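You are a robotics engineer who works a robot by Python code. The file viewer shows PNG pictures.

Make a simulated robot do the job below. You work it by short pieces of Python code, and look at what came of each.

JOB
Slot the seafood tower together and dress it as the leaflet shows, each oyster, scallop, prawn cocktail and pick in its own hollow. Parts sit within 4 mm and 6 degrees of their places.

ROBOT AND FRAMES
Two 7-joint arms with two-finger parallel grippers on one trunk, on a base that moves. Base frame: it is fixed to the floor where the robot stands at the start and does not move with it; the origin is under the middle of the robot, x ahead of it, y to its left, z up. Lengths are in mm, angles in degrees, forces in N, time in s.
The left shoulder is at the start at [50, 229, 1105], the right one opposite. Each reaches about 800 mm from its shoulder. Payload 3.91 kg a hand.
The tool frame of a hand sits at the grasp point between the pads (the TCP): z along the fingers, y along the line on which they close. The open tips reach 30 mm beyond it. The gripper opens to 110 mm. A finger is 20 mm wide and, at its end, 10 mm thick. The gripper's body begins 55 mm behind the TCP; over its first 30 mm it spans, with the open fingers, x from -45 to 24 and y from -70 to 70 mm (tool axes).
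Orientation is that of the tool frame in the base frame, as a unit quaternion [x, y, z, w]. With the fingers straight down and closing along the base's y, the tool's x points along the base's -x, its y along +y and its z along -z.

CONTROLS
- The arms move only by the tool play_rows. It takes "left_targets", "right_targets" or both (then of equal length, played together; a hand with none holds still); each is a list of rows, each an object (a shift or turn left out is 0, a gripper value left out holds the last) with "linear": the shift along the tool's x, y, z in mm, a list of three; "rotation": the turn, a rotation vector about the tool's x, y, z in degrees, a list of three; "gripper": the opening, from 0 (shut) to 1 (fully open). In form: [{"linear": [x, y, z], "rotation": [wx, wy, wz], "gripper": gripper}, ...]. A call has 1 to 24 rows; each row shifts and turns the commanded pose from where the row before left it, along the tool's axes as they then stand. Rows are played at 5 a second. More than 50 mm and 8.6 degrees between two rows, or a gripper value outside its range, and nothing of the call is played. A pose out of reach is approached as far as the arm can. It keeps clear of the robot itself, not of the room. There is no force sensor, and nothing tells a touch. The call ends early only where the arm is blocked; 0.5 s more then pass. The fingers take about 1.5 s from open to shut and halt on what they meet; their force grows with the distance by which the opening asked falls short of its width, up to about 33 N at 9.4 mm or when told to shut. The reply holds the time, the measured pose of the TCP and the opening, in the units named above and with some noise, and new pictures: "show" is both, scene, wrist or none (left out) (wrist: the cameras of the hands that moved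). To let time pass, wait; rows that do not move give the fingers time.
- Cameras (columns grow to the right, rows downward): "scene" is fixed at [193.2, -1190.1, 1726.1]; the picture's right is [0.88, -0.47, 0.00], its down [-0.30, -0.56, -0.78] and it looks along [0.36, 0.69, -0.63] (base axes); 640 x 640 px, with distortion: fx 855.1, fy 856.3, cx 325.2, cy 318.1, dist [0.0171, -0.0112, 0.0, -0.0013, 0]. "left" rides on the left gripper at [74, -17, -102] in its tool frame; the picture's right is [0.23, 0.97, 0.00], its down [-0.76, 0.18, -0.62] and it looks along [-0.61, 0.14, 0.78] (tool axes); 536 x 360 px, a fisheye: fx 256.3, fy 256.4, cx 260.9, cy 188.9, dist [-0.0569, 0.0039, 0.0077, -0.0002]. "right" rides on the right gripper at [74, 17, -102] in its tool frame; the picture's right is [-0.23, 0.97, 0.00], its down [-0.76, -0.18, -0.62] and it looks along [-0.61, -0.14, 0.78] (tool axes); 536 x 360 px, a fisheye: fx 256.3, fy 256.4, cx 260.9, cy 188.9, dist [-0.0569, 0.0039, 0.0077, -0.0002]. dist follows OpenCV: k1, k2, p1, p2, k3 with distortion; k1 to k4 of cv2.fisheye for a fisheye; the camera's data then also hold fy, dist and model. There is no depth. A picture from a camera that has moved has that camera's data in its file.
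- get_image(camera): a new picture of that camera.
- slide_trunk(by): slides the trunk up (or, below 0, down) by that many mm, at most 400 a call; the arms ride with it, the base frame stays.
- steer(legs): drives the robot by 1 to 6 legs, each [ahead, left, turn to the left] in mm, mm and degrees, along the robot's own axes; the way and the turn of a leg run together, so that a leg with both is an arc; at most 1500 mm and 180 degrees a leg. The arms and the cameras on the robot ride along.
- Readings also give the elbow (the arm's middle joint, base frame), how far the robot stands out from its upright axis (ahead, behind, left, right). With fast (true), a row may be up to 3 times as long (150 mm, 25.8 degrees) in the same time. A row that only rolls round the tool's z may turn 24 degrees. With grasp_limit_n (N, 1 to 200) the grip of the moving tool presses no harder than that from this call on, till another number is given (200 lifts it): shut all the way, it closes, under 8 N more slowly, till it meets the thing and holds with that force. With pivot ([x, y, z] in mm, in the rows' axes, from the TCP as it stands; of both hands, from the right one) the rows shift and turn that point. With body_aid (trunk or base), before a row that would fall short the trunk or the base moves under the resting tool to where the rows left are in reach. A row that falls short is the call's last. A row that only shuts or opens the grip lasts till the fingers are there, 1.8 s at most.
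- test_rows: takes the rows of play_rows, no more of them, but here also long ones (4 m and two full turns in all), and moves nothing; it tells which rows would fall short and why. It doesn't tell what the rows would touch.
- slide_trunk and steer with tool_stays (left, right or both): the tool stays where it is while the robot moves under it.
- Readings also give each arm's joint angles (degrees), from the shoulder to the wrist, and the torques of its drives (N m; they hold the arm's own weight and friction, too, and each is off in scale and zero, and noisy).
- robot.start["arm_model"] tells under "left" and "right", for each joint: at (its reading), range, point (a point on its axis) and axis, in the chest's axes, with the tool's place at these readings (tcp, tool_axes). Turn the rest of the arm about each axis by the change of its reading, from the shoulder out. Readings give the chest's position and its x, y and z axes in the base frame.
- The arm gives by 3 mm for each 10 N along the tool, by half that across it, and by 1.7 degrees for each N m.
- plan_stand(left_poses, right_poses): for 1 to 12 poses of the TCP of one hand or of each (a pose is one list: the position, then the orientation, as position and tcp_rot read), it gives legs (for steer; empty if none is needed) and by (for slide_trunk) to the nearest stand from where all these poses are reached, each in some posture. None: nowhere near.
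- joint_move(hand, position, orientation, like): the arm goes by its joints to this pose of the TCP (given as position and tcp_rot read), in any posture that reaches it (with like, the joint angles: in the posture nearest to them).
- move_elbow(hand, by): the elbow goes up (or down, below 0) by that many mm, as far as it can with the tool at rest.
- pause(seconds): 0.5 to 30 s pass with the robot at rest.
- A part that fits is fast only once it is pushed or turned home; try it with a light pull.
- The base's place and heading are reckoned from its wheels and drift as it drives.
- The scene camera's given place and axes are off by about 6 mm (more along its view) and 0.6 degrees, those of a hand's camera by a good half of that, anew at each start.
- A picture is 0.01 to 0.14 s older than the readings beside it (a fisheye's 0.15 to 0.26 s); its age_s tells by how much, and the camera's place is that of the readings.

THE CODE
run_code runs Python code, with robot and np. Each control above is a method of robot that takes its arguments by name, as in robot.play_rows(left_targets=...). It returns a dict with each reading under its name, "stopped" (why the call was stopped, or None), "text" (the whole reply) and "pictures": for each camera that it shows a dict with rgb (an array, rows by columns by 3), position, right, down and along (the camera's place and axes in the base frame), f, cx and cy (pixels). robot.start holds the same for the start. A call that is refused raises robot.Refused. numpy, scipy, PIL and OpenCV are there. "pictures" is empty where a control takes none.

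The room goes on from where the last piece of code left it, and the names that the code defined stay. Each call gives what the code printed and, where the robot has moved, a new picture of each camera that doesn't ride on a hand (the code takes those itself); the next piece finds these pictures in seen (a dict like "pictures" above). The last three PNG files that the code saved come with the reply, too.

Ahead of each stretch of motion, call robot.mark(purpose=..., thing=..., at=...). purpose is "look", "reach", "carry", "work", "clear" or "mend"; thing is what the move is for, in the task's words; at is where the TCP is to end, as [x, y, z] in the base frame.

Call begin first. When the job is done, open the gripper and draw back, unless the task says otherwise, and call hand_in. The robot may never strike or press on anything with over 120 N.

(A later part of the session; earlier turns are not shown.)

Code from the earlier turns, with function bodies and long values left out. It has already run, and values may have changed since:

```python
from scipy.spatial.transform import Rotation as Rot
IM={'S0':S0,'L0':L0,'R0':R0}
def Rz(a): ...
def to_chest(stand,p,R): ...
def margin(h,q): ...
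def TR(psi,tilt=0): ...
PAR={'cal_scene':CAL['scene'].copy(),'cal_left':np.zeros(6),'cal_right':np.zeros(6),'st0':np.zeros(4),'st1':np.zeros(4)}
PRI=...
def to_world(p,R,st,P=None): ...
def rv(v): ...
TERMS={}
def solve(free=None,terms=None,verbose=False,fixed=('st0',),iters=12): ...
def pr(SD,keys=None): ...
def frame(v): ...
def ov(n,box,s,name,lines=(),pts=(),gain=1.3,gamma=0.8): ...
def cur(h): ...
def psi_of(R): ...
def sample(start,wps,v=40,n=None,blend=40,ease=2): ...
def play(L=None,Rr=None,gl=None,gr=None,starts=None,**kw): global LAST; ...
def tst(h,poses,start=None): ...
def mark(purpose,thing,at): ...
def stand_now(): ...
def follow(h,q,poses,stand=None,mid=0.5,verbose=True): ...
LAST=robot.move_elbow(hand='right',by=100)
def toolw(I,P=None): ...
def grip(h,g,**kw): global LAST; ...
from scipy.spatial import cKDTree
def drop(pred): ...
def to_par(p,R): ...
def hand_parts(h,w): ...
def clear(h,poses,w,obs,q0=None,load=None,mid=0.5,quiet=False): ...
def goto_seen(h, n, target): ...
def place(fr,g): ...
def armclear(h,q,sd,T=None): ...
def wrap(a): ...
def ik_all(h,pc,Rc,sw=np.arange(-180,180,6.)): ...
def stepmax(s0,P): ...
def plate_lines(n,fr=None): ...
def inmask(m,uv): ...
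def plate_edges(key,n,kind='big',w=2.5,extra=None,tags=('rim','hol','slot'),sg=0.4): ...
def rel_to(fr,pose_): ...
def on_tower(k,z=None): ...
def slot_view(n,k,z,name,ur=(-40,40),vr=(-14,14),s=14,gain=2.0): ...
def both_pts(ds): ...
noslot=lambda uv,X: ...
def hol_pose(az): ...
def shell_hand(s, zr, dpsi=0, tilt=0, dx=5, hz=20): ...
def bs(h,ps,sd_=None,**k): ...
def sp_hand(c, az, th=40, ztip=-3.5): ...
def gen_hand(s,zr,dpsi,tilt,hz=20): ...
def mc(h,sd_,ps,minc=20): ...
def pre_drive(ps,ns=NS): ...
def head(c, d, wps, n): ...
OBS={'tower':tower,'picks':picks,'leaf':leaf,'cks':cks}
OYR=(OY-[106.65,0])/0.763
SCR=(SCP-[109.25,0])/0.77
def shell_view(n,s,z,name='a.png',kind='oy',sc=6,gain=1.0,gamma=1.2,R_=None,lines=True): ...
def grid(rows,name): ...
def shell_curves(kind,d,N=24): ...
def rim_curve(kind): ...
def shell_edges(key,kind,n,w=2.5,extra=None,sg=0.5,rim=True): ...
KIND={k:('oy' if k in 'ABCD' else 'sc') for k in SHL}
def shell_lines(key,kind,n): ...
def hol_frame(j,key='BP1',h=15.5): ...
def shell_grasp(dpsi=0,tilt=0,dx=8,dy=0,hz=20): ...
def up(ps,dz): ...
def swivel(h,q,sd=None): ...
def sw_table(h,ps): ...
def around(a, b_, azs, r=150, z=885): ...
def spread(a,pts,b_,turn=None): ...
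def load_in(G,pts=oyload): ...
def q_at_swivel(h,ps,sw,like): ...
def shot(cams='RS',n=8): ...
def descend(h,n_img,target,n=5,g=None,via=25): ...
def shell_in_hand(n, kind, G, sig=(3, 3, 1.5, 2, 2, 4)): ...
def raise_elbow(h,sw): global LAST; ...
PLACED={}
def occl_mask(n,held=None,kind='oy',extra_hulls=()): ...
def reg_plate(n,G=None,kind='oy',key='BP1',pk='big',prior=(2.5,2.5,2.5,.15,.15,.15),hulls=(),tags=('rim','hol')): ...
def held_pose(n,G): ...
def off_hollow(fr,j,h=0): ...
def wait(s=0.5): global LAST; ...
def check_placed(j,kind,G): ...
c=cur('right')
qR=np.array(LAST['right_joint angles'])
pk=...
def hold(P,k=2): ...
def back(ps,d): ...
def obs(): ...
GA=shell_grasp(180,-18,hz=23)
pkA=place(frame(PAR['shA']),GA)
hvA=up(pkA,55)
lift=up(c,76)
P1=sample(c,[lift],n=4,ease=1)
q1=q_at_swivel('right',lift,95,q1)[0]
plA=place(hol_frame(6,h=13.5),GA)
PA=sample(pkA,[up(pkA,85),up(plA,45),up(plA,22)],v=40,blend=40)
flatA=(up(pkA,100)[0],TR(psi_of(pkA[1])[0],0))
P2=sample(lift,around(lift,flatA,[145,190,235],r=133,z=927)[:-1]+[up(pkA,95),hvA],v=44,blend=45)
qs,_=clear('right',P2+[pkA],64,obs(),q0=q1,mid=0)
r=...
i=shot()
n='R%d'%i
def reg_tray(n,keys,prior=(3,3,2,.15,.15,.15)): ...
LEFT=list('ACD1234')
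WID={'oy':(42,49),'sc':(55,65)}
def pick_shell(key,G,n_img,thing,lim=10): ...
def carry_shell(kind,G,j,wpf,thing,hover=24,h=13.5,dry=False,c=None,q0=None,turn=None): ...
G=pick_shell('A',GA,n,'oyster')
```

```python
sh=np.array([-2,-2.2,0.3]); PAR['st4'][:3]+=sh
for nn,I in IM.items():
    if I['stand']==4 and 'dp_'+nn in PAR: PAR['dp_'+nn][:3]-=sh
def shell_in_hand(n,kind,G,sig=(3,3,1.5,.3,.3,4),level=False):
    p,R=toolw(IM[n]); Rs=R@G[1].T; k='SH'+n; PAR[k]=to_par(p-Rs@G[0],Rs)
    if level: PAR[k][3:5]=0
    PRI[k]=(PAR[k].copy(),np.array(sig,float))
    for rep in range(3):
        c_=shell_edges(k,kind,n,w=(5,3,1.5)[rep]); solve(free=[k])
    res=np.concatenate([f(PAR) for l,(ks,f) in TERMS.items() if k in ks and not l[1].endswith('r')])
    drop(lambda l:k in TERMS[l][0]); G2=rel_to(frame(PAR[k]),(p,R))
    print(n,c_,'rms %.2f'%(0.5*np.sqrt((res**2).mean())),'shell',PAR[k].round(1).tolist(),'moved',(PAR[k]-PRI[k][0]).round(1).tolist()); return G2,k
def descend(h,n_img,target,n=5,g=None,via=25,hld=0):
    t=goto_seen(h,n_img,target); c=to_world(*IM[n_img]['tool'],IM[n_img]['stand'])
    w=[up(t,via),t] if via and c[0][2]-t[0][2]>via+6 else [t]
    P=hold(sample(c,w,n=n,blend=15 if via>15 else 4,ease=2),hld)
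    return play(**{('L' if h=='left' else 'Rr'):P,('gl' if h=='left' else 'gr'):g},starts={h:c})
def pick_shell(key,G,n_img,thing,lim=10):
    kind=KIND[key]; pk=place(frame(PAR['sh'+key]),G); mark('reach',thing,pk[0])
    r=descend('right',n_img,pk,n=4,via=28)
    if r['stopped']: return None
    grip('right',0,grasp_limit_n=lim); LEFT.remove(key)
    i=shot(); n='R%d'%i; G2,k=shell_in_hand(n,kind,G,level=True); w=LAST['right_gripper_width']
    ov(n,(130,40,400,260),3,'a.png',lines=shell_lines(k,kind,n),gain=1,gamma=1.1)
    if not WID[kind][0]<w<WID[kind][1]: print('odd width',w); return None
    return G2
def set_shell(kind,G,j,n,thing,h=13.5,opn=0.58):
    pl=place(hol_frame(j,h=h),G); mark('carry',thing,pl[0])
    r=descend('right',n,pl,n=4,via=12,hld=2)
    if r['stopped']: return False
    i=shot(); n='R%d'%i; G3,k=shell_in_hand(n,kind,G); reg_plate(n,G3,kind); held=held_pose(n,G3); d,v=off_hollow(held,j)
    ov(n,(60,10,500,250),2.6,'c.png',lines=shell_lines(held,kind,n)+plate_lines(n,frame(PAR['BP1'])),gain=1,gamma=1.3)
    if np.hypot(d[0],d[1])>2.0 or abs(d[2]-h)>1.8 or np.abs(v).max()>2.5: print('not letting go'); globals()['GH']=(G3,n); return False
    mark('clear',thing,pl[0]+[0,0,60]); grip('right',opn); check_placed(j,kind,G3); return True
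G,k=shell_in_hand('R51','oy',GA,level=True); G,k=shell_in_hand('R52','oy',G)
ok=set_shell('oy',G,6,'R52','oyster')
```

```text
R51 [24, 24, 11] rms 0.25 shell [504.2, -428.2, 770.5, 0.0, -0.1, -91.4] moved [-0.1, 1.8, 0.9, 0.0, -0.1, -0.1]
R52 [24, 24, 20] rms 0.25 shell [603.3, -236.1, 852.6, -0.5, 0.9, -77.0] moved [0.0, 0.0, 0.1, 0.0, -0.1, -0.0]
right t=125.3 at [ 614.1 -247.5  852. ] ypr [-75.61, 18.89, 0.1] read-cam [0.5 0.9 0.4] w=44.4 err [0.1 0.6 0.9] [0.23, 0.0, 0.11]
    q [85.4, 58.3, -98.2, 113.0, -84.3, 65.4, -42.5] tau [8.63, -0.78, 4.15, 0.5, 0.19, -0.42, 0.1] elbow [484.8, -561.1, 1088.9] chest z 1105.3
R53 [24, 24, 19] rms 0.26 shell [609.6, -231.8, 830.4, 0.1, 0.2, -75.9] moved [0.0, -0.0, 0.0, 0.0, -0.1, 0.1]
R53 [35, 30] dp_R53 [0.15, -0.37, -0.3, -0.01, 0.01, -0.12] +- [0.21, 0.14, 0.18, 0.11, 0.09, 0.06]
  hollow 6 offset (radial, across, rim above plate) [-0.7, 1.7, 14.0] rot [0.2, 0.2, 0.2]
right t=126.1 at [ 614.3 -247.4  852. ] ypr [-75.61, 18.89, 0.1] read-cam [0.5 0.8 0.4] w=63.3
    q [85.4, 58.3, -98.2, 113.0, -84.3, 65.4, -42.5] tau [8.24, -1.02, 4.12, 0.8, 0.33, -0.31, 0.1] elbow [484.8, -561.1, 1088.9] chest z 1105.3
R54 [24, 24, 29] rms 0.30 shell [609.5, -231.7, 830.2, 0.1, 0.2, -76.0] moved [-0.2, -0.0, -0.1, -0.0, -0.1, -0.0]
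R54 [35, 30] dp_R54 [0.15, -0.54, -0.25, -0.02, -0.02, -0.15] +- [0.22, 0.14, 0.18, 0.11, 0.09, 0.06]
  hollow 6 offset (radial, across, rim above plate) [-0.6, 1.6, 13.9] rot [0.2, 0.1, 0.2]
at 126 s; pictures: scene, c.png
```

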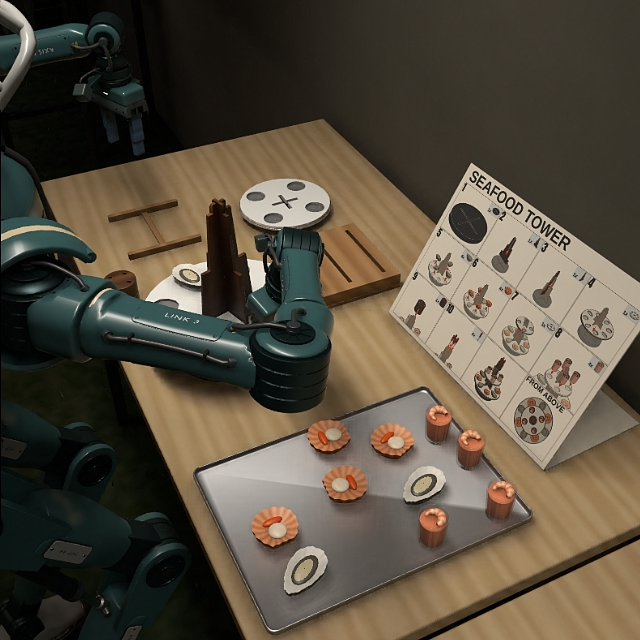

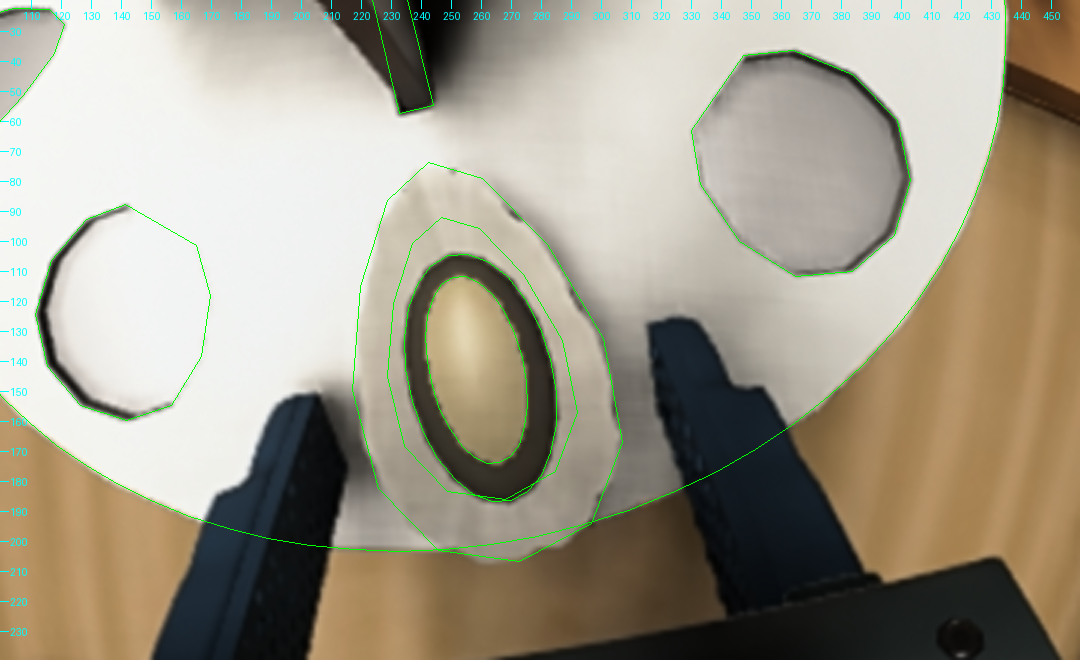

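```python
def reach_shell(key,G,wpf,thing,opn=0.6,dry=False,hover=50,c=None,q0=None):
    pk=place(frame(PAR['sh'+key]),G); c=cur('right') if c is None else c; hv=up(pk,hover)
    P=sample(c,wpf(c,hv),v=44,blend=40)
    qs,bb=clear('right',P+[pk],opn*110,obs(),mid=0,q0=q0); print(len(P),stepmax(c,P),[swivel('right',q) for q in qs][::3],'m',[round(margin('right',q)) for q in qs][::2])
    if dry: return qs,pk
    mark('reach',thing,pk[0]); r=play(Rr=hold(P),gr=[None]*3+[opn]*(len(P)-1),starts={'right':c})
    if r['stopped']: return None
    i=shot(); n='R%d'%i; reg_tray(n,LEFT); return n
GC=shell_grasp()
w1=lambda c,hv:[up(c,55)]+spread(up(c,55),[],up(hv,50))+[hv]
w2=lambda c,hv:[up(c,85)]+spread(up(c,85),[(725,-260,890),(715,-150,890)],up(hv,8))+[hv]
qs,pk=reach_shell('C',GC,w1,'oyster',dry=True); qs=carry_shell('oy',GC,0,w2,'oyster',dry=True,c=pk,q0=qs[-1])
```

```text
right clearances {('fing', 'tower'): (53, 0), ('fing', 'big'): (18, 0), ('fing', 'p6'): (10, 0), ('cam', 'tower'): (32, 0), ('fing', 'cks'): (33, 15), ('body', 'cks'): (34, 15)} lowest z 759 min joint margin 29 end q [  83.   75. -105.   79.  -88.   69.   -3.]
15 (np.float64(31.6), np.float64(8.4)) [94, 93, 93, 94, 96, 106] m [30, 29, 31, 35, 35, 32, 32, 39]
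Traceback (most recent call last):
  File "code131", line 12, in <module>
    qs,pk=reach_shell('C',GC,w1,'oyster',dry=True); qs=carry_shell('oy',GC,0,w2,'oyster',dry=True,c=pk,q0=qs[-1])
                                                       ~~~~~~~~~~~^^^^^^^^^^^^^^^^^^^^^^^^^^^^^^^^^^^^^^^^^^^^^^^
  File "code129", line 13, in carry_shell
    P=sample(c,wpf(c,hv),v=42,blend=40,n=None)
               ~~~^^^^^^
  File "code131", line 11, in <lambda>
    w2=lambda c,hv:[up(c,85)]+spread(up(c,85),[(725,-260,890),(715,-150,890)],up(hv,8))+[hv]
                              ~~~~~~^^^^^^^^^^^^^^^^^^^^^^^^^^^^^^^^^^^^^^^^^^^^^^^^^^^
  File "code114", line 22, in spread
    al=[a[0]]+list(pts)+[b_[0]]; s_=np.cumsum([np.linalg.norm(al[i+1]-al[i]) for i in range(len(al)-1)]); s_/=s_[-1]
                                                              ~~~~~~~^~~~~~
TypeError: unsupported operand type(s) for -: 'tuple' and 'tuple'
at 126 s; pictures: none, as the robot has not moved
```

```python
def spread(a,pts,b_,turn=None):
    pts=[np.array(p,float) for p in pts]
    al=[a[0]]+list(pts)+[b_[0]]; s_=np.cumsum([np.linalg.norm(al[i+1]-al[i]) for i in range(len(al)-1)]); s_/=s_[-1]
    pa,pb=psi_of(a[1])[0],psi_of(b_[1])[0]; d=wrap(pb-pa) if turn is None else turn
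    A0=Rz(-pa)@a[1]; B0=Rz(-pb)@b_[1]; v=Rot.from_matrix(A0.T@B0).as_rotvec(degrees=True)
    return [(np.array(p,float),Rz(pa+d*f)@A0@rv(v*f)) for p,f in zip(pts,s_)]+[b_]
qs,pk=reach_shell('C',GC,w1,'oyster',dry=True); qs=carry_shell('oy',GC,0,w2,'oyster',dry=True,c=pk,q0=qs[-1])
```

```text
right clearances {('fing', 'tower'): (53, 0), ('fing', 'big'): (18, 0), ('fing', 'p6'): (10, 0), ('cam', 'tower'): (32, 0), ('fing', 'cks'): (33, 15), ('body', 'cks'): (34, 15)} lowest z 759 min joint margin 29 end q [  83.   75. -105.   79.  -88.   69.   -3.]
15 (np.float64(31.6), np.float64(8.4)) [94, 93, 93, 94, 96, 106] m [30, 29, 31, 35, 35, 32, 32, 39]
right clearances {('fing', 'cks'): (41, 4), ('body', 'cks'): (47, 0), ('load', 'cks'): (25, 0), ('fing', 'big'): (3, 16), ('load', 'big'): (4, 16), ('load', 'p6'): (58, 11), ('body', 'tower'): (23, 16), ('load', 'tower'): (6, 16), ('load', 'picks'): (44, 16), ('fing', 'tower'): (40, 16), ('fore', 'tower'): (36, 16)} lowest z 773 min joint margin 32 end q [ 88.  19. -99.  79. -90.  80.  57.]
16 (np.float64(40.5), np.float64(0.4)) [104, 96, 96, 96, 96, 97] m [43, 34, 33, 32, 32, 32, 32, 32, 35]
at 126 s; pictures: none, as the robot has not moved
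```

```python
n=reach_shell('C',GC,w1,'oyster')
G=pick_shell('C',GC,n,'oyster') if n else None
res=carry_shell('oy',G,0,w2,'oyster') if G is not None else None
if res is not None:
    print('swivel',swivel('right',np.array(LAST['right_joint angles'])))
    ok=set_shell('oy',res[0],0,res[1],'oyster')
```

```text
right clearances {('fing', 'tower'): (53, 0), ('fing', 'big'): (18, 0), ('fing', 'p6'): (10, 0), ('cam', 'tower'): (32, 0), ('fing', 'cks'): (33, 15), ('body', 'cks'): (34, 15)} lowest z 759 min joint margin 29 end q [  83.   75. -105.   79.  -88.   69.   -3.]
15 (np.float64(31.6), np.float64(8.4)) [94, 93, 93, 94, 96, 106] m [30, 29, 31, 35, 35, 32, 32, 39]
right t=129.7 at [ 695.1 -571.5  838.5] ypr [-162.14, -0.03, 0.23] read-cam [-1.   1.2  1.4] w=66.4 err [ 1.  -2.8 -0.7] [-0.23, -0.05, -0.19]
    q [82.6, 77.3, -95.4, 82.2, -90.2, 77.2, -2.7] tau [6.85, -0.39, 4.07, 0.4, 0.01, -0.06, 0.14] elbow [401.9, -620.1, 1095.4] chest z 1110.3
R55 [[24, 24, 21], [0, 0, 0], [24, 22, 31], [24, 22, 30], [0, 0, 8], [0, 0, 0]] dp_R55 [-1.26, -0.88, 0.05, -0.09, -0.08, -0.02] +- [0.19, 0.15, 0.27, 0.1, 0.11, 0.06]
right t=130.9 at [ 694.4 -563.2  791. ] ypr [-161.44, 0.15, 0.17] read-cam [0.8 1.2 1.3] w=66.4 err [-1.9  3.4  0.8] [-0.23, -0.11, 0.19]
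    q [76.9, 74.4, -97.0, 79.9, -90.3, 70.0, -2.4] tau [6.88, 0.28, 3.75, -0.14, 0.05, -0.11, 0.07] elbow [414.9, -616.5, 1083.4] chest z 1110.3
right t=133.1 at [ 694.5 -563.3  791.4] ypr [-161.42, 0.16, 0.18] read-cam [0.7 1.2 1.3] w=44.5
    q [76.9, 74.5, -97.0, 80.0, -90.3, 70.0, -2.5] tau [7.01, 0.62, 3.95, 0.03, 0.04, -0.09, 0.1] elbow [411.5, -615.2, 1082.7] chest z 1110.3
R56 [24, 24, 19] rms 0.33 shell [685.8, -567.1, 771.2, -0.0, -0.0, 18.0] moved [-0.0, 0.1, 0.7, -0.0, -0.0, -0.3]
right clearances {('fing', 'cks'): (41, 1), ('body', 'cks'): (51, 0), ('load', 'cks'): (25, 0), ('fing', 'big'): (2, 16), ('load', 'big'): (4, 16), ('load', 'p6'): (58, 10), ('fing', 'tower'): (39, 16), ('body', 'tower'): (23, 16), ('load', 'tower'): (6, 16), ('load', 'picks'): (44, 16), ('fore', 'tower'): (35, 16)} lowest z 775 min joint margin 28 end q [ 84.  19. -94.  78. -95.  83.  56.]
16 (np.float64(40.1), np.float64(0.4)) [102, 94, 93, 91, 91, 91] m [43, 33, 31, 30, 29, 28, 28, 29, 32]
right t=136.8 at [ 696.1 -102.6  874.1] ypr [-166.0, 0.08, -0.42] read-cam [ 0.2 -0.8  1.7] w=44.5 err [ 1.7 -0.1  1.3] [0.51, -0.07, 0.01]
    q [87.0, 19.4, -93.4, 79.3, -91.8, 84.8, 56.3] tau [11.68, -1.89, 4.34, 0.18, 0.12, -0.04, 0.09] elbow [575.7, -377.2, 1089.8] chest z 1109.0
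R57 [24, 24, 18] rms 0.30 shell [688.4, -105.2, 853.4, 0.5, 0.0, 13.4] moved [-0.0, 0.0, -0.1, -0.0, -0.0, -0.1]
R57 [37, 9] dp_R57 [1.93, -1.67, 0.67, -0.05, 0.03, -0.08] +- [0.16, 0.32, 0.25, 0.11, 0.14, 0.12]
  hollow 0 offset (radial, across, rim above plate) [2.9, -3.4, 38.1] rot [0.4, -0.0, -0.5]
swivel 92
right t=138.1 at [ 693.2 -100.9  850.7] ypr [-165.44, 0.11, 0.27] read-cam [0.2 0.7 0.7] w=44.5 err [ 0.8 -1.2  1.1] [-0.29, -0.12, 0.1]
    q [84.9, 18.5, -94.8, 78.9, -93.8, 82.9, 56.5] tau [11.6, -1.23, 3.91, 0.67, 0.11, -0.06, 0.11] elbow [569.9, -371.4, 1081.0] chest z 1109.0
R58 [24, 22, 7] rms 0.32 shell [685.5, -103.9, 830.0, -0.2, -0.1, 13.9] moved [0.0, 0.0, 0.1, -0.0, -0.1, 0.0]
R58 [27, 9] dp_R58 [1.16, -0.57, -0.24, -0.08, -0.02, -0.02] +- [0.14, 0.3, 0.23, 0.11, 0.14, 0.12]
  hollow 0 offset (radial, across, rim above plate) [0.0, -0.2, 13.8] rot [-0.4, -0.2, 0.2]
right t=138.9 at [ 692.5 -101.3  848.8] ypr [-165.44, 0.06, 0.19] read-cam [1.5 1.8 0.7] w=63.7
    q [84.8, 18.5, -94.9, 78.9, -93.8, 82.8, 56.5] tau [11.71, -1.79, 4.1, 0.33, 0.04, 0.05, 0.1] elbow [569.9, -371.4, 1081.0] chest z 1109.0
R59 [24, 24, 18] rms 0.33 shell [684.7, -104.2, 829.1, -0.1, -0.1, 14.1] moved [-0.0, 0.0, 1.0, 0.0, -0.1, 0.2]
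  big ('edge', 'BP1hol', 'R59') [ 0.5  2.4 -3.7]
R59 [38, 3] dp_R59 [-0.34, -0.61, 3.12, -0.03, -0.09, 0.04] +- [0.12, 0.3, 0.28, 0.12, 0.14, 0.14]
  hollow 0 offset (radial, across, rim above plate) [-2.3, -0.0, 16.2] rot [-0.3, -0.3, 0.4]
at 139 s; pictures: scene, a.png, b.png, c.png
```

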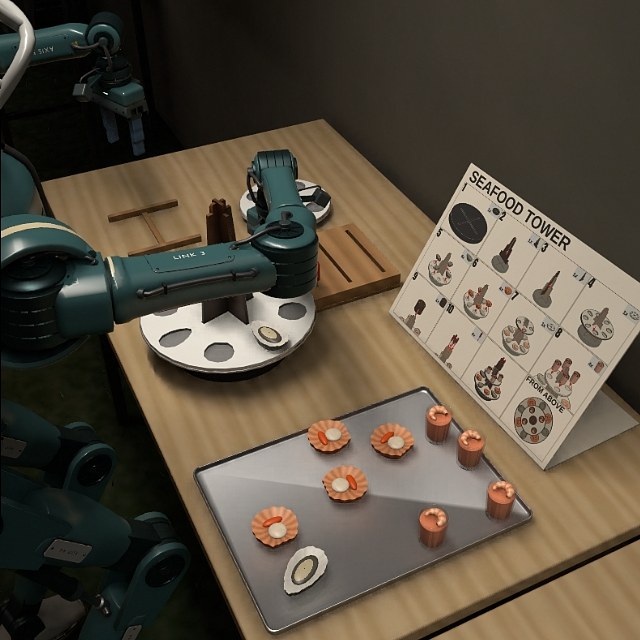

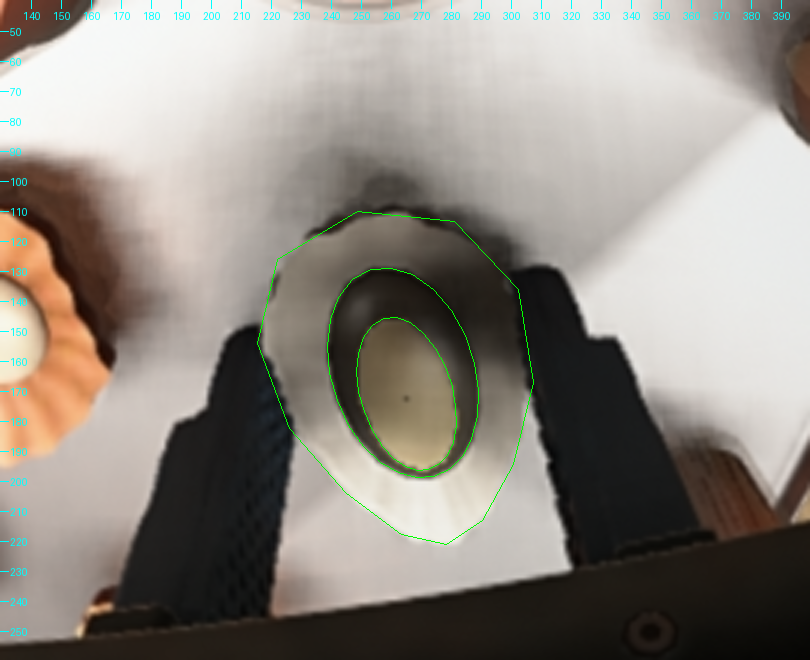

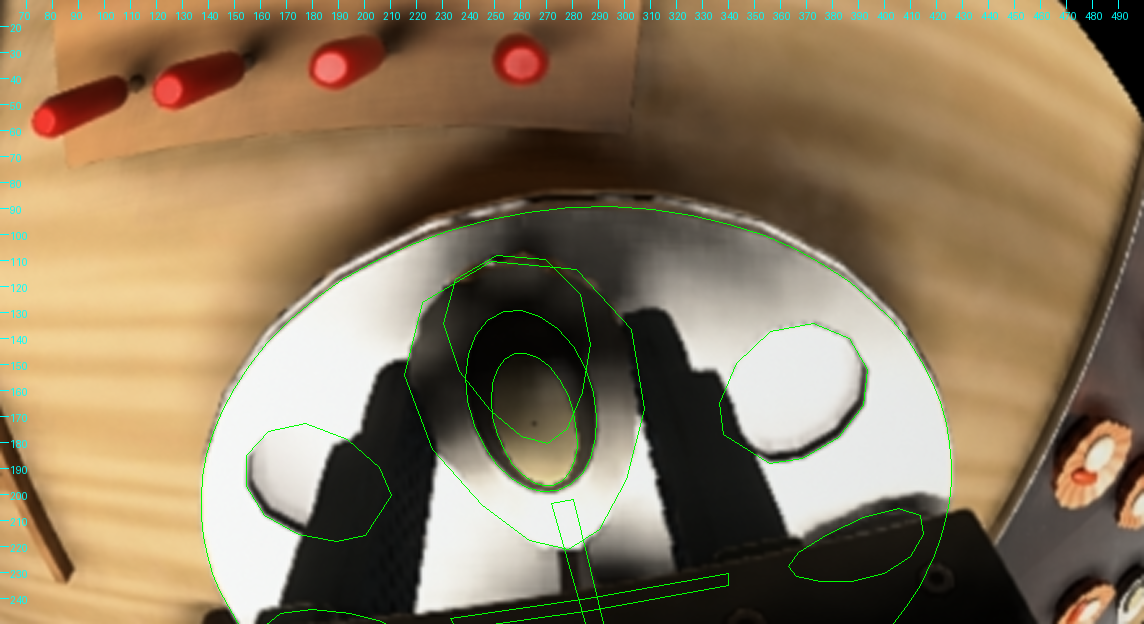

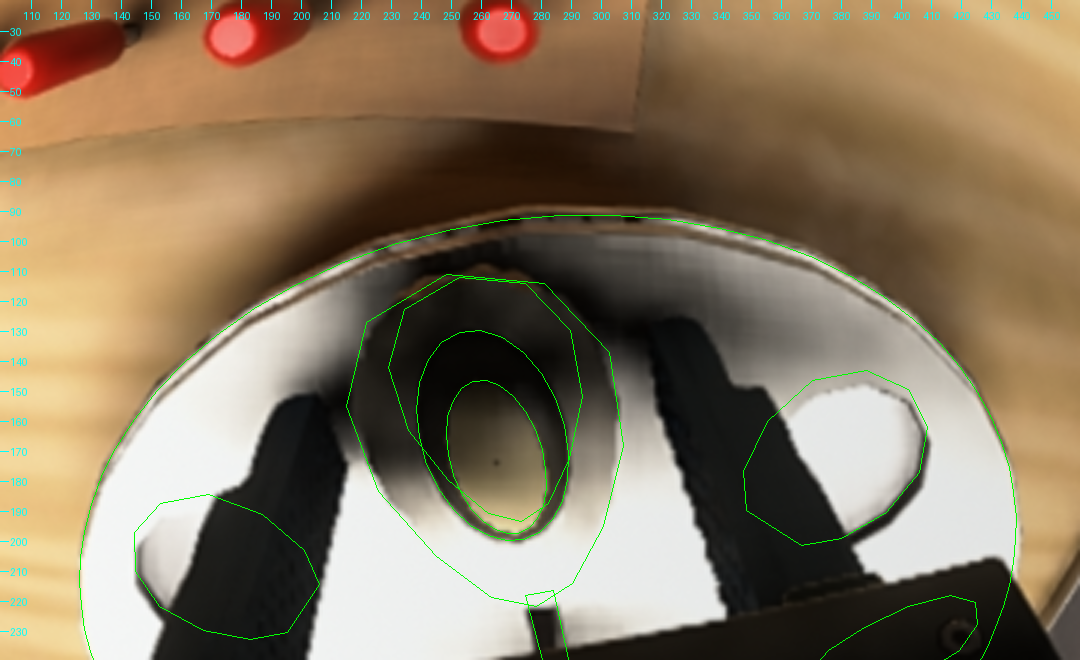

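```python
G3,k=shell_in_hand('R58','oy',res[0]); PLACED[0]=(held_pose('R58',G3),'oy')
w1=lambda c,hv:[up(c,55)]+spread(up(c,55),[(700,-230,900)],up(hv,45))+[hv]
w2=lambda c,hv:[up(c,70)]+spread(up(c,70),[(530,-470,880),(515,-330,885),(475,-220,885)],up(hv,8),turn=wrap(psi_of(hv[1])[0]-psi_of(c[1])[0]-180)+180)+[hv]
qs,pk=reach_shell('D',GC,w1,'oyster',dry=True); qs=carry_shell('oy',GC,4,w2,'oyster',dry=True,c=pk,q0=qs[-1])
```

```text
R58 [24, 22, 7] rms 0.32 shell [686.6, -104.5, 829.8, -0.3, -0.1, 13.9] moved [0.0, 0.0, 0.1, -0.0, -0.1, 0.0]
right clearances {('fing', 'tower'): (45, 3), ('fing', 'big'): (16, 0), ('fing', 'p0'): (8, 0), ('body', 'tower'): (22, 0), ('fore', 'tower'): (39, 0), ('fing', 'p6'): (38, 6)} lowest z 759 min joint margin 19 end q [  85.  114. -113.  115. -100.   65.  -17.]
18 (np.float64(41.7), np.float64(1.2)) [92, 92, 92, 92, 93, 96, 107] m [31, 27, 28, 28, 28, 21, 19, 21, 25, 29]
right clearances {('fing', 'big'): (3, 24), ('load', 'big'): (4, 24), ('body', 'tower'): (23, 24), ('fing', 'tower'): (40, 24), ('load', 'tower'): (6, 24), ('fore', 'tower'): (51, 24)} lowest z 773 min joint margin 3 end q [  84.   31. -100.  131. -102.   83.  -82.]
24 (np.float64(30.1), np.float64(8.1)) [105, 97, 95, 94, 93, 92, 92, 92, 91] m [28, 24, 19, 15, 13, 9, 6, 5, 3, 3, 6, 11, 13]
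at 139 s; pictures: none, as the robot has not moved
```

```python
w2=lambda c,hv:[up(c,70)]+spread(up(c,70),[(535,-470,880),(535,-335,890),(490,-235,890)],up(hv,10),turn=wrap(psi_of(hv[1])[0]-psi_of(c[1])[0]-180)+180)+[hv]
qs2=carry_shell('oy',GC,4,w2,'oyster',dry=True,c=pk,q0=qs[-1] if False else reach_shell('D',GC,w1,'oyster',dry=True)[0][-1])
def check_placed(j,kind,G,prev=None):
    i=shot(); n='R%d'%i; G3,k=shell_in_hand(n,kind,G)
    n0='R%d'%(i-1); pv,Rv=toolw(IM[n0]); p,R=toolw(IM[n]); PAR['dp_'+n]=PAR['dp_'+n]+np.r_[pv-p,Rot.from_matrix(Rv@R.T).as_rotvec(degrees=True)]
    reg_plate(n,G3,kind,ws=(1.5,1.5,1.5)); held=held_pose(n,G3); off_hollow(held,j); PLACED[j]=(held,kind)
    ov(n,(100,20,460,240),3,'c.png',lines=shell_lines(held,kind,n)+plate_lines(n,frame(PAR['BP1'])),gain=1,gamma=1.3); return n
def reg_plate(n,G=None,kind='oy',key='BP1',pk='big',prior=(2.5,2.5,2.5,.15,.15,.15),hulls=(),tags=('rim','hol'),ws=(4,2.5,1.5)):
    held=None
    if G is not None:
        p,R=toolw(IM[n]); Rs=R@G[1].T; held=(p-Rs@G[0],Rs)
    m=occl_mask(n,held,kind,hulls); PRI['dp_'+n]=(np.zeros(6),np.array(prior))
    for rep in range(3):
        c_=plate_edges(key,n,pk,w=ws[rep],extra=lambda uv,X:~inmask(m,uv),tags=tags,sg=0.5); SD=solve(free=['dp_'+n],verbose=rep==2)
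    drop(lambda l:l[0]=='edge' and l[2]==n); print(n,[int(x) for x in c_],end=' '); pr(SD)
if min(margin('right',q) for q in qs2)>4:
    n=reach_shell('D',GC,w1,'oyster')
    G=pick_shell('D',GC,n,'oyster') if n else None
    res=carry_shell('oy',G,4,w2,'oyster') if G is not None else None
```

```text
right clearances {('fing', 'tower'): (45, 3), ('fing', 'big'): (16, 0), ('fing', 'p0'): (8, 0), ('body', 'tower'): (22, 0), ('fore', 'tower'): (39, 0), ('fing', 'p6'): (38, 6)} lowest z 759 min joint margin 19 end q [  85.  114. -113.  115. -100.   65.  -17.]
18 (np.float64(41.7), np.float64(1.2)) [92, 92, 92, 92, 93, 96, 107] m [31, 27, 28, 28, 28, 21, 19, 21, 25, 29]
right clearances {('fing', 'big'): (3, 24), ('load', 'big'): (4, 24), ('fing', 'p6'): (59, 15), ('body', 'tower'): (23, 24), ('fing', 'tower'): (40, 24), ('load', 'tower'): (6, 24), ('fore', 'tower'): (51, 24)} lowest z 773 min joint margin 5 end q [  84.   31. -100.  131. -102.   83.  -82.]
24 (np.float64(30.1), np.float64(8.2)) [105, 97, 95, 94, 93, 92, 92, 92, 91] m [28, 24, 19, 16, 14, 11, 9, 8, 6, 5, 8, 11, 13]
right clearances {('fing', 'tower'): (45, 3), ('fing', 'big'): (16, 0), ('fing', 'p0'): (8, 0), ('body', 'tower'): (22, 0), ('fore', 'tower'): (39, 0), ('fing', 'p6'): (38, 6)} lowest z 759 min joint margin 19 end q [  85.  114. -113.  115. -100.   65.  -17.]
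18 (np.float64(41.7), np.float64(1.2)) [92, 92, 92, 92, 93, 96, 107] m [31, 27, 28, 28, 28, 21, 19, 21, 25, 29]
right t=143.1 at [ 478.8 -609.2  841.7] ypr [-149.6, -0.11, 0.12] read-cam [ 0.3 -0.2  1.3] w=66.2 err [-2.2  0.8  2.7] [-0.16, 0.03, -0.08]
    q [84.7, 118.0, -101.7, 119.4, -96.2, 74.5, -18.2] tau [0.03, -0.31, 3.93, 0.75, 0.02, 0.1, 0.14] elbow [185.8, -645.7, 1112.0] chest z 1106.1
R60 [[24, 24, 29], [0, 0, 0], [0, 0, 0], [0, 0, 0], [23, 22, 33]] dp_R60 [-1.6, -1.13, -1.76, -0.01, 0.01, 0.1] +- [0.21, 0.19, 0.24, 0.13, 0.14, 0.09]
right t=144.3 at [ 485.3 -608.1  791.3] ypr [-149.59, -0.12, 0.05] read-cam [-0.5  0.7  0.5] w=66.2 err [ 1.5  0.1 -0. ] [-0.11, 0.26, -0.28]
    q [81.9, 112.8, -109.5, 115.6, -99.5, 64.5, -15.7] tau [0.8, 0.08, 3.7, 0.88, 0.0, 0.05, 0.1] elbow [210.8, -649.2, 1114.2] chest z 1106.1
right t=146.1 at [ 485.2 -608.6  790.5] ypr [-149.61, 0.25, -0.02] read-cam [-0.4  1.7  1.4] w=44.4
    q [81.9, 112.9, -109.5, 115.6, -99.2, 64.3, -16.0] tau [0.85, -0.1, 3.54, 0.69, 0.1, -0.03, 0.1] elbow [211.1, -650.0, 1114.2] chest z 1106.1
R61 [24, 24, 21] rms 0.30 shell [475.3, -614.3, 769.8, -0.0, -0.0, 30.4] moved [-1.7, -0.9, -0.1, -0.0, -0.0, 0.3]
right clearances {('fing', 'big'): (4, 24), ('load', 'big'): (4, 24), ('fing', 'p6'): (58, 15), ('body', 'tower'): (25, 24), ('fing', 'tower'): (42, 24), ('load', 'tower'): (6, 24), ('fore', 'tower'): (53, 24)} lowest z 774 min joint margin 5 end q [  82.   31.  -98.  132. -103.   86.  -82.]
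24 (np.float64(30.1), np.float64(8.1)) [107, 98, 96, 94, 92, 91, 90, 89, 89] m [28, 24, 19, 16, 14, 11, 9, 8, 6, 5, 7, 11, 12]
right t=151.8 at [ 467.7 -156.1  872.4] ypr [13.6, 0.32, 0.05] read-cam [1.5 0.5 0.5] w=44.4 err [-2.1  1.  -1.6] [0.05, 0.21, 0.21]
    q [87.3, 30.8, -97.4, 132.6, -97.4, 85.0, -81.0] tau [8.39, -1.05, 3.46, 0.79, 0.12, 0.02, 0.1] elbow [561.8, -435.8, 1091.5] chest z 1105.9
R62 [24, 24, 20] rms 0.29 shell [477.3, -154.5, 851.2, -0.1, -0.4, -166.6] moved [0.1, -0.0, -0.2, -0.0, 0.0, -0.2]
R62 [41, 12] dp_R62 [1.02, -0.47, -0.55, 0.1, -0.01, -0.09] +- [0.14, 0.29, 0.23, 0.11, 0.14, 0.1]
  hollow 4 offset (radial, across, rim above plate) [1.1, -0.3, 34.3] rot [-0.2, -0.3, -0.4]
at 152 s; pictures: scene, a.png, b.png
```

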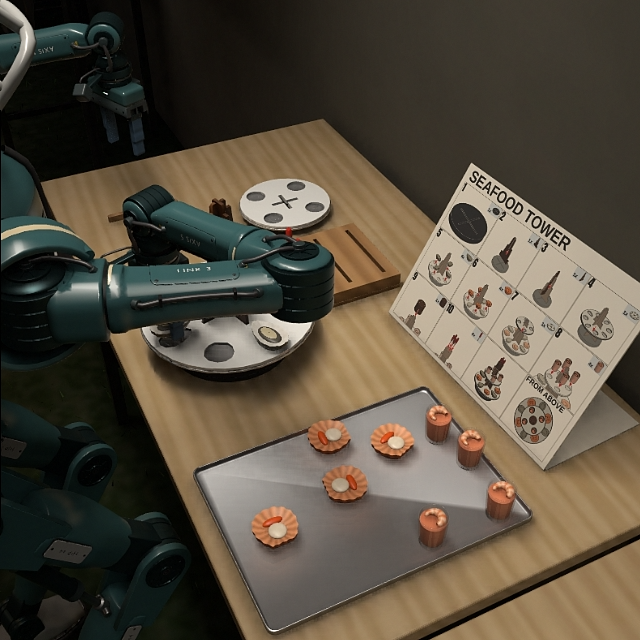

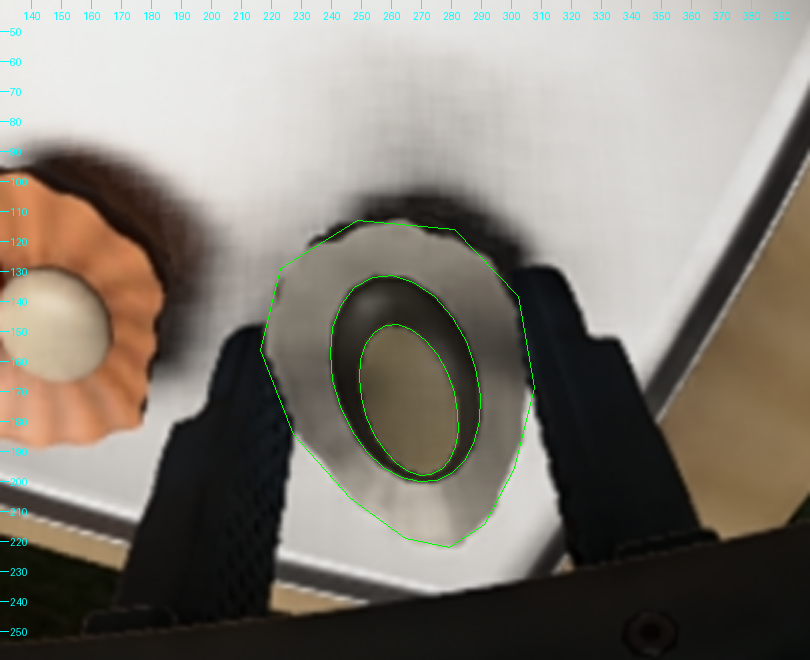

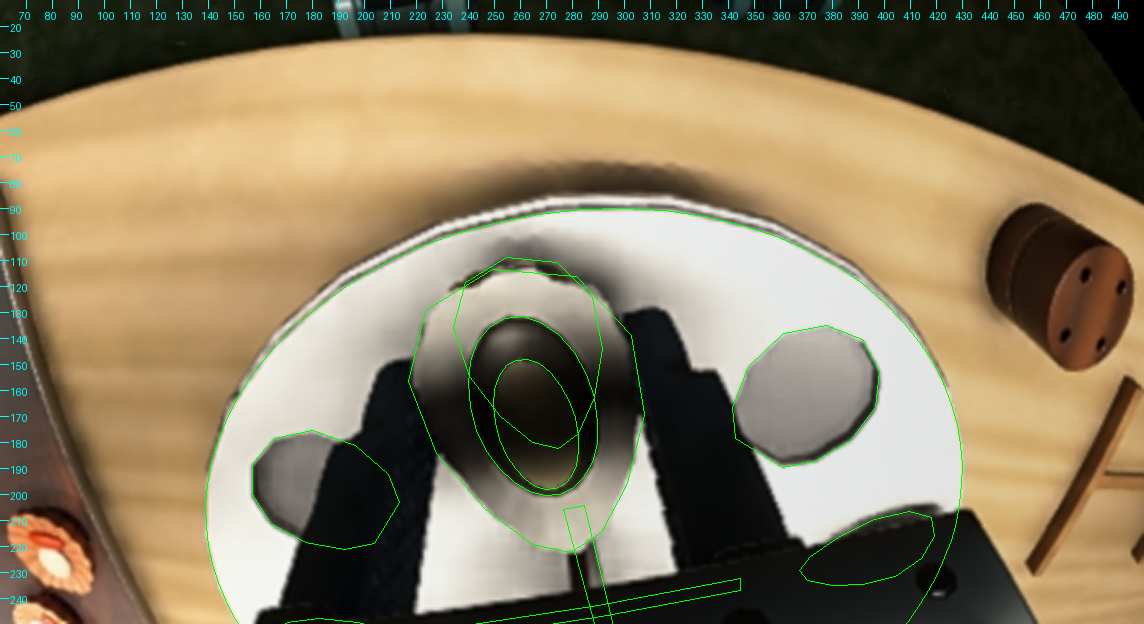

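```python
ok=set_shell('oy',res[0],4,res[1],'oyster')
sd=stand_now(); TO={k:cKDTree(v) for k,v in obs().items() if k in('tower','p0','p2','p4','p6')}
def opt_eval(j,G,sws=(92,110,128),w=76):
    ps=place(hol_frame(j,h=13.5),G); HP=hand_parts('right',w); hc={k:round(TO['tower'].query(ps[0]+v@ps[1].T)[0].min()) for k,v in HP.items()}
    oc=round(min(TO[k].query(ps[0]+HP['fing']@ps[1].T)[0].min() for k in TO if k!='tower')); out=[]
    for sw in sws:
        Q,E,SW=ik_all('right',*to_chest(sd,*ps),sw=np.array([float(sw)])); ok_=(Q[:,5]>0)&(Q[:,0]>5) if len(Q) else []
        if len(Q) and ok_.any(): q=Q[ok_][0]; out.append((round(margin('right',q)),round(armclear('right',q,sd))))
        else: out.append(None)
    return hc,oc,out
for j,opts in ((1,[(0,0),(0,10),(-45,15),(-45,25),(-60,20),(-60,30),(-90,15),(-90,25),(-90,35),(135,-25),(90,-25)]),(3,[(0,0),(0,10),(45,10),(-45,10)]),(5,[(0,0),(0,15),(-45,12),(180,-25)]),(7,[(0,0),(45,12)])):
    for o in opts: print(j,o,opt_eval(j,shell_grasp(*o,dx=0,hz=20 if o[1]==0 else 24)))
```

```text
right t=153.2 at [ 469.  -155.6  851.7] ypr [13.99, -0.14, -0.29] read-cam [-0.7  1.8  0.4] w=44.4 err [0.4 0.6 0.2] [-0.12, -0.2, -0.02]
    q [85.3, 30.3, -99.8, 131.8, -101.4, 84.0, -81.3] tau [8.08, -1.74, 3.62, 0.8, 0.14, 0.09, 0.14] elbow [560.9, -433.6, 1081.6] chest z 1105.9
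R63 [23, 24, 20] rms 0.29 shell [478.7, -154.1, 830.6, 0.2, 0.0, -166.1] moved [-0.1, -0.0, 0.1, 0.0, -0.0, 0.1]
R63 [37, 12] dp_R63 [0.6, -1.36, 0.32, 0.08, 0.03, -0.09] +- [0.11, 0.26, 0.21, 0.1, 0.14, 0.1]
  hollow 4 offset (radial, across, rim above plate) [0.2, 0.4, 14.6] rot [0.2, 0.1, 0.1]
right t=154.2 at [ 469.  -155.5  851.8] ypr [13.98, -0.14, -0.29] read-cam [-0.7  1.7  0.4] w=63.2
    q [85.3, 30.3, -99.8, 131.8, -101.4, 84.0, -81.3] tau [8.2, -1.39, 3.34, 1.03, 0.1, 0.0, 0.09] elbow [560.9, -433.6, 1081.6] chest z 1106.0
R64 [23, 24, 30] rms 0.35 shell [479.3, -154.1, 829.4, 0.2, -0.1, -165.6] moved [0.6, -0.2, -1.4, -0.0, -0.1, 0.5]
R64 [37, 7] dp_R64 [0.36, -0.83, 0.41, 0.08, 0.04, -0.04] +- [0.11, 0.29, 0.24, 0.11, 0.14, 0.12]
  hollow 4 offset (radial, across, rim above plate) [-0.3, 0.1, 13.4] rot [0.2, -0.0, 0.6]
1 (0, 0) ({'fing': 48, 'body': 32, 'cam': 120}, 13, [(32, -6), (30, 7), (21, 19)])
1 (0, 10) ({'fing': 49, 'body': 47, 'cam': 142}, 12, [(23, -3), (24, 14), (19, 31)])
1 (-45, 15) ({'fing': 31, 'body': 31, 'cam': 122}, 12, [(24, 12), (25, 23), (20, 32)])
1 (-45, 25) ({'fing': 33, 'body': 45, 'cam': 136}, 12, [(16, 11), (19, 19), (16, 26)])
1 (-60, 20) ({'fing': 26, 'body': 21, 'cam': 115}, 15, [(25, 23), (26, 30), (20, 36)])
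1 (-60, 30) ({'fing': 27, 'body': 33, 'cam': 127}, 12, [(18, 24), (21, 30), (18, 32)])
1 (-90, 15) ({'fing': 22, 'body': 8, 'cam': 71}, 34, [(36, 22), (33, 29), (20, 33)])
1 (-90, 25) ({'fing': 20, 'body': 8, 'cam': 83}, 31, [(36, 40), (34, 44), (18, 47)])
1 (-90, 35) ({'fing': 19, 'body': 8, 'cam': 92}, 27, [(33, 57), (33, 60), (18, 59)])
1 (135, -25) ({'fing': 33, 'body': 45, 'cam': 62}, 12, [(16, 11), (19, 19), (16, 26)])
1 (90, -25) ({'fing': 20, 'body': 8, 'cam': 90}, 31, [(36, 40), (34, 44), (18, 47)])
3 (0, 0) ({'fing': 48, 'body': 32, 'cam': 119}, 11, [(29, 21), (29, 32), (23, 44)])
3 (0, 10) ({'fing': 49, 'body': 46, 'cam': 141}, 11, [(24, 34), (28, 50), (22, 69)])
3 (45, 10) ({'fing': 30, 'body': 25, 'cam': 127}, 12, [(22, 43), (22, 55), (22, 69)])
3 (-45, 10) ({'fing': 30, 'body': 24, 'cam': 115}, 10, [(22, 21), (28, 37), (21, 58)])
5 (0, 0) ({'fing': 48, 'body': 32, 'cam': 118}, 12, [(14, 55), (14, 55), (8, 55)])
5 (0, 15) ({'fing': 49, 'body': 54, 'cam': 150}, 12, [(5, 108), (5, 108), (1, 108)])
5 (-45, 12) ({'fing': 30, 'body': 27, 'cam': 118}, 12, [(5, 86), (5, 86), (5, 86)])
5 (180, -25) ({'fing': 49, 'body': 89, 'cam': 50}, 11, [(1, 142), (1, 142), (-6, 142)])
7 (0, 0) ({'fing': 47, 'body': 32, 'cam': 119}, 11, [(32, 55), (32, 55), (14, 55)])
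7 (45, 12) ({'fing': 30, 'body': 27, 'cam': 128}, 11, [(24, 85), (33, 85), (15, 85)])
at 154 s; pictures: scene, c.png
```

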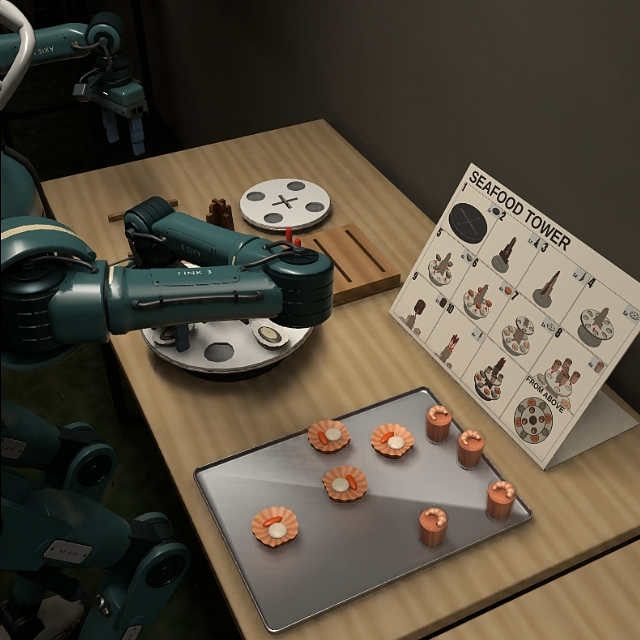

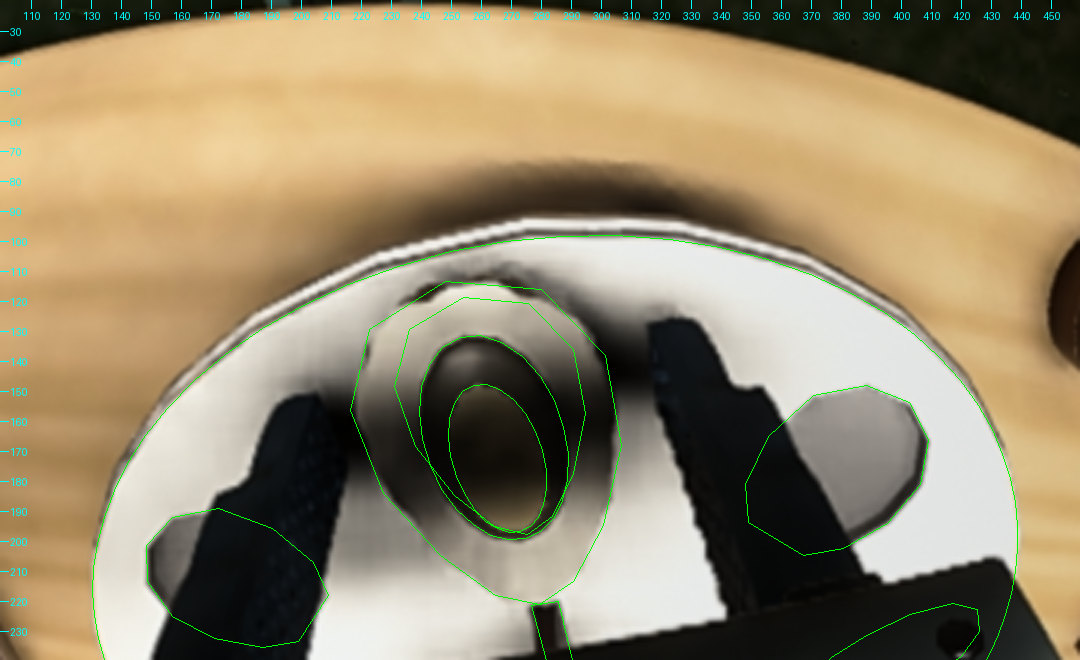

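```python
GS=shell_grasp(0,0,dx=0)
w1=lambda c,hv:[up(c,50)]+spread(up(c,50),[(490,-235,900),(560,-340,890)],up(hv,25))+[hv]
w2=lambda c,hv:[up(c,70)]+spread(up(c,70),[(570,-320,885)],up(hv,10))+[hv]
qs,pk=reach_shell('1',GS,w1,'scallop',opn=0.7,dry=True); qs=carry_shell('sc',GS,5,w2,'scallop',dry=True,c=pk,q0=qs[-1])
```

```text
right clearances {('fing', 'tower'): (56, 0), ('fing', 'big'): (20, 0), ('fing', 'p4'): (14, 0), ('body', 'tower'): (27, 0), ('fore', 'tower'): (59, 0), ('fing', 'p6'): (49, 6)} lowest z 759 min joint margin 5 end q [  81.   75. -103.  112. -101.   70. -123.]
11 (np.float64(43.0), np.float64(3.0)) [92, 92, 93, 96] m [12, 8, 6, 13, 25, 29]
right clearances {('fing', 'big'): (3, 12), ('fing', 'p6'): (18, 12), ('load', 'big'): (4, 12), ('load', 'p6'): (29, 8), ('fing', 'p4'): (17, 12), ('body', 'tower'): (32, 12), ('load', 'tower'): (47, 12), ('load', 'p4'): (28, 12), ('fing', 'tower'): (49, 12), ('fore', 'tower'): (52, 12)} lowest z 773 min joint margin 13 end q [  86.   47. -100.  130. -101.   82. -145.]
12 (np.float64(31.1), np.float64(8.3)) [100, 95, 93, 93, 94] m [31, 27, 21, 16, 13, 13, 14]
at 154 s; pictures: none, as the robot has not moved
```

```python
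n=reach_shell('1',GS,w1,'scallop',opn=0.7)
G=pick_shell('1',GS,n,'scallop') if n else None
res=carry_shell('sc',G,5,w2,'scallop') if G is not None else None
if res is not None:
    sn='S'+res[1][1:]; held=held_pose(res[1],res[0]); o=np.vstack([SCR,SCR[:1]])*0.66
    ov(sn,(140,270,320,380),5,'c.png',lines=shell_lines(held,'sc',sn),gain=1.1,gamma=0.9)
```

```text
right clearances {('fing', 'tower'): (56, 0), ('fing', 'big'): (20, 0), ('fing', 'p4'): (14, 0), ('body', 'tower'): (27, 0), ('fore', 'tower'): (59, 0), ('fing', 'p6'): (49, 6)} lowest z 759 min joint margin 5 end q [  81.   75. -103.  112. -101.   70. -123.]
11 (np.float64(43.0), np.float64(3.0)) [92, 92, 93, 96] m [12, 8, 6, 13, 25, 29]
right t=157.0 at [ 613.3 -426.9  840.8] ypr [-7.71, 0.12, 0.23] read-cam [-0.   0.6 -0.8] w=77.4 err [-0.3 -2.9  1.6] [0.24, 0.09, 0.12]
    q [83.7, 78.2, -97.5, 114.8, -96.8, 78.0, -124.7] tau [5.76, -0.35, 3.7, 0.88, -0.01, -0.07, 0.12] elbow [400.7, -625.2, 1097.1] chest z 1106.9
R65 [[23, 22, 30], [23, 22, 22], [24, 23, 24], [19, 18, 19]] dp_R65 [-0.77, 0.1, -2.43, 0.1, -0.07, 0.01] +- [0.15, 0.16, 0.21, 0.12, 0.06, 0.05]
right t=158.2 at [ 614.3 -422.8  790.6] ypr [-7.79, -0.24, -0.4] read-cam [-0.4  2.3  1.7] w=77.4 err [-0.8  0.3 -2. ] [-0.36, -0.07, -0.25]
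    q [77.9, 74.7, -101.0, 111.7, -102.3, 70.5, -122.5] tau [5.82, -0.19, 3.44, 1.08, 0.02, -0.15, 0.13] elbow [413.2, -616.4, 1089.8] chest z 1111.3
right t=159.7 at [ 614.4 -420.7  792.1] ypr [-7.78, -0.35, -0.25] read-cam [-1.9  0.6 -0.9] w=59.9
    q [77.8, 74.8, -100.9, 111.9, -102.4, 70.5, -122.3] tau [6.42, 0.02, 3.71, 0.94, 0.01, 0.09, 0.12] elbow [409.4, -618.1, 1088.1] chest z 1111.2
R66 [13, 14, 22] rms 0.50 shell [615.3, -422.0, 772.1, -0.0, 0.1, 175.1] moved [1.7, 0.0, 0.9, -0.0, 0.1, 3.2]
right clearances {('fing', 'big'): (2, 12), ('fing', 'p6'): (20, 12), ('load', 'big'): (4, 12), ('load', 'p6'): (28, 8), ('fing', 'p4'): (16, 12), ('body', 'tower'): (33, 12), ('load', 'tower'): (47, 12), ('load', 'p4'): (28, 12), ('fing', 'tower'): (49, 12), ('fore', 'tower'): (54, 12)} lowest z 775 min joint margin 13 end q [  83.   48.  -99.  130. -103.   83. -142.]
12 (np.float64(31.2), np.float64(7.9)) [100, 94, 92, 92, 92] m [31, 27, 21, 16, 13, 13, 14]
right t=162.8 at [ 527.1 -223.6  872.6] ypr [55.82, -0.01, -0.01] read-cam [-0.5 -0.3 -0.4] w=59.9 err [ 1.6  0.9 -0.2] [0.08, 0.25, 0.27]
    q [84.7, 47.9, -95.0, 130.7, -98.6, 85.6, -142.3] tau [8.18, -0.83, 3.74, 0.92, 0.2, 0.04, 0.14] elbow [522.1, -518.3, 1091.5] chest z 1111.4
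R67 [24, 22, 20] rms 0.48 shell [528.1, -222.7, 852.0, -0.4, -0.2, -123.0] moved [0.5, 0.0, -0.6, 0.1, 0.0, -1.7]
R67 [29, 5] dp_R67 [-0.5, -1.02, 0.64, -0.08, -0.11, 0.08] +- [0.27, 0.22, 0.37, 0.13, 0.14, 0.11]
  hollow 5 offset (radial, across, rim above plate) [-0.0, 1.5, 36.5] rot [-0.1, -0.2, -1.7]
at 163 s; pictures: scene, a.png, b.png, c.png
```

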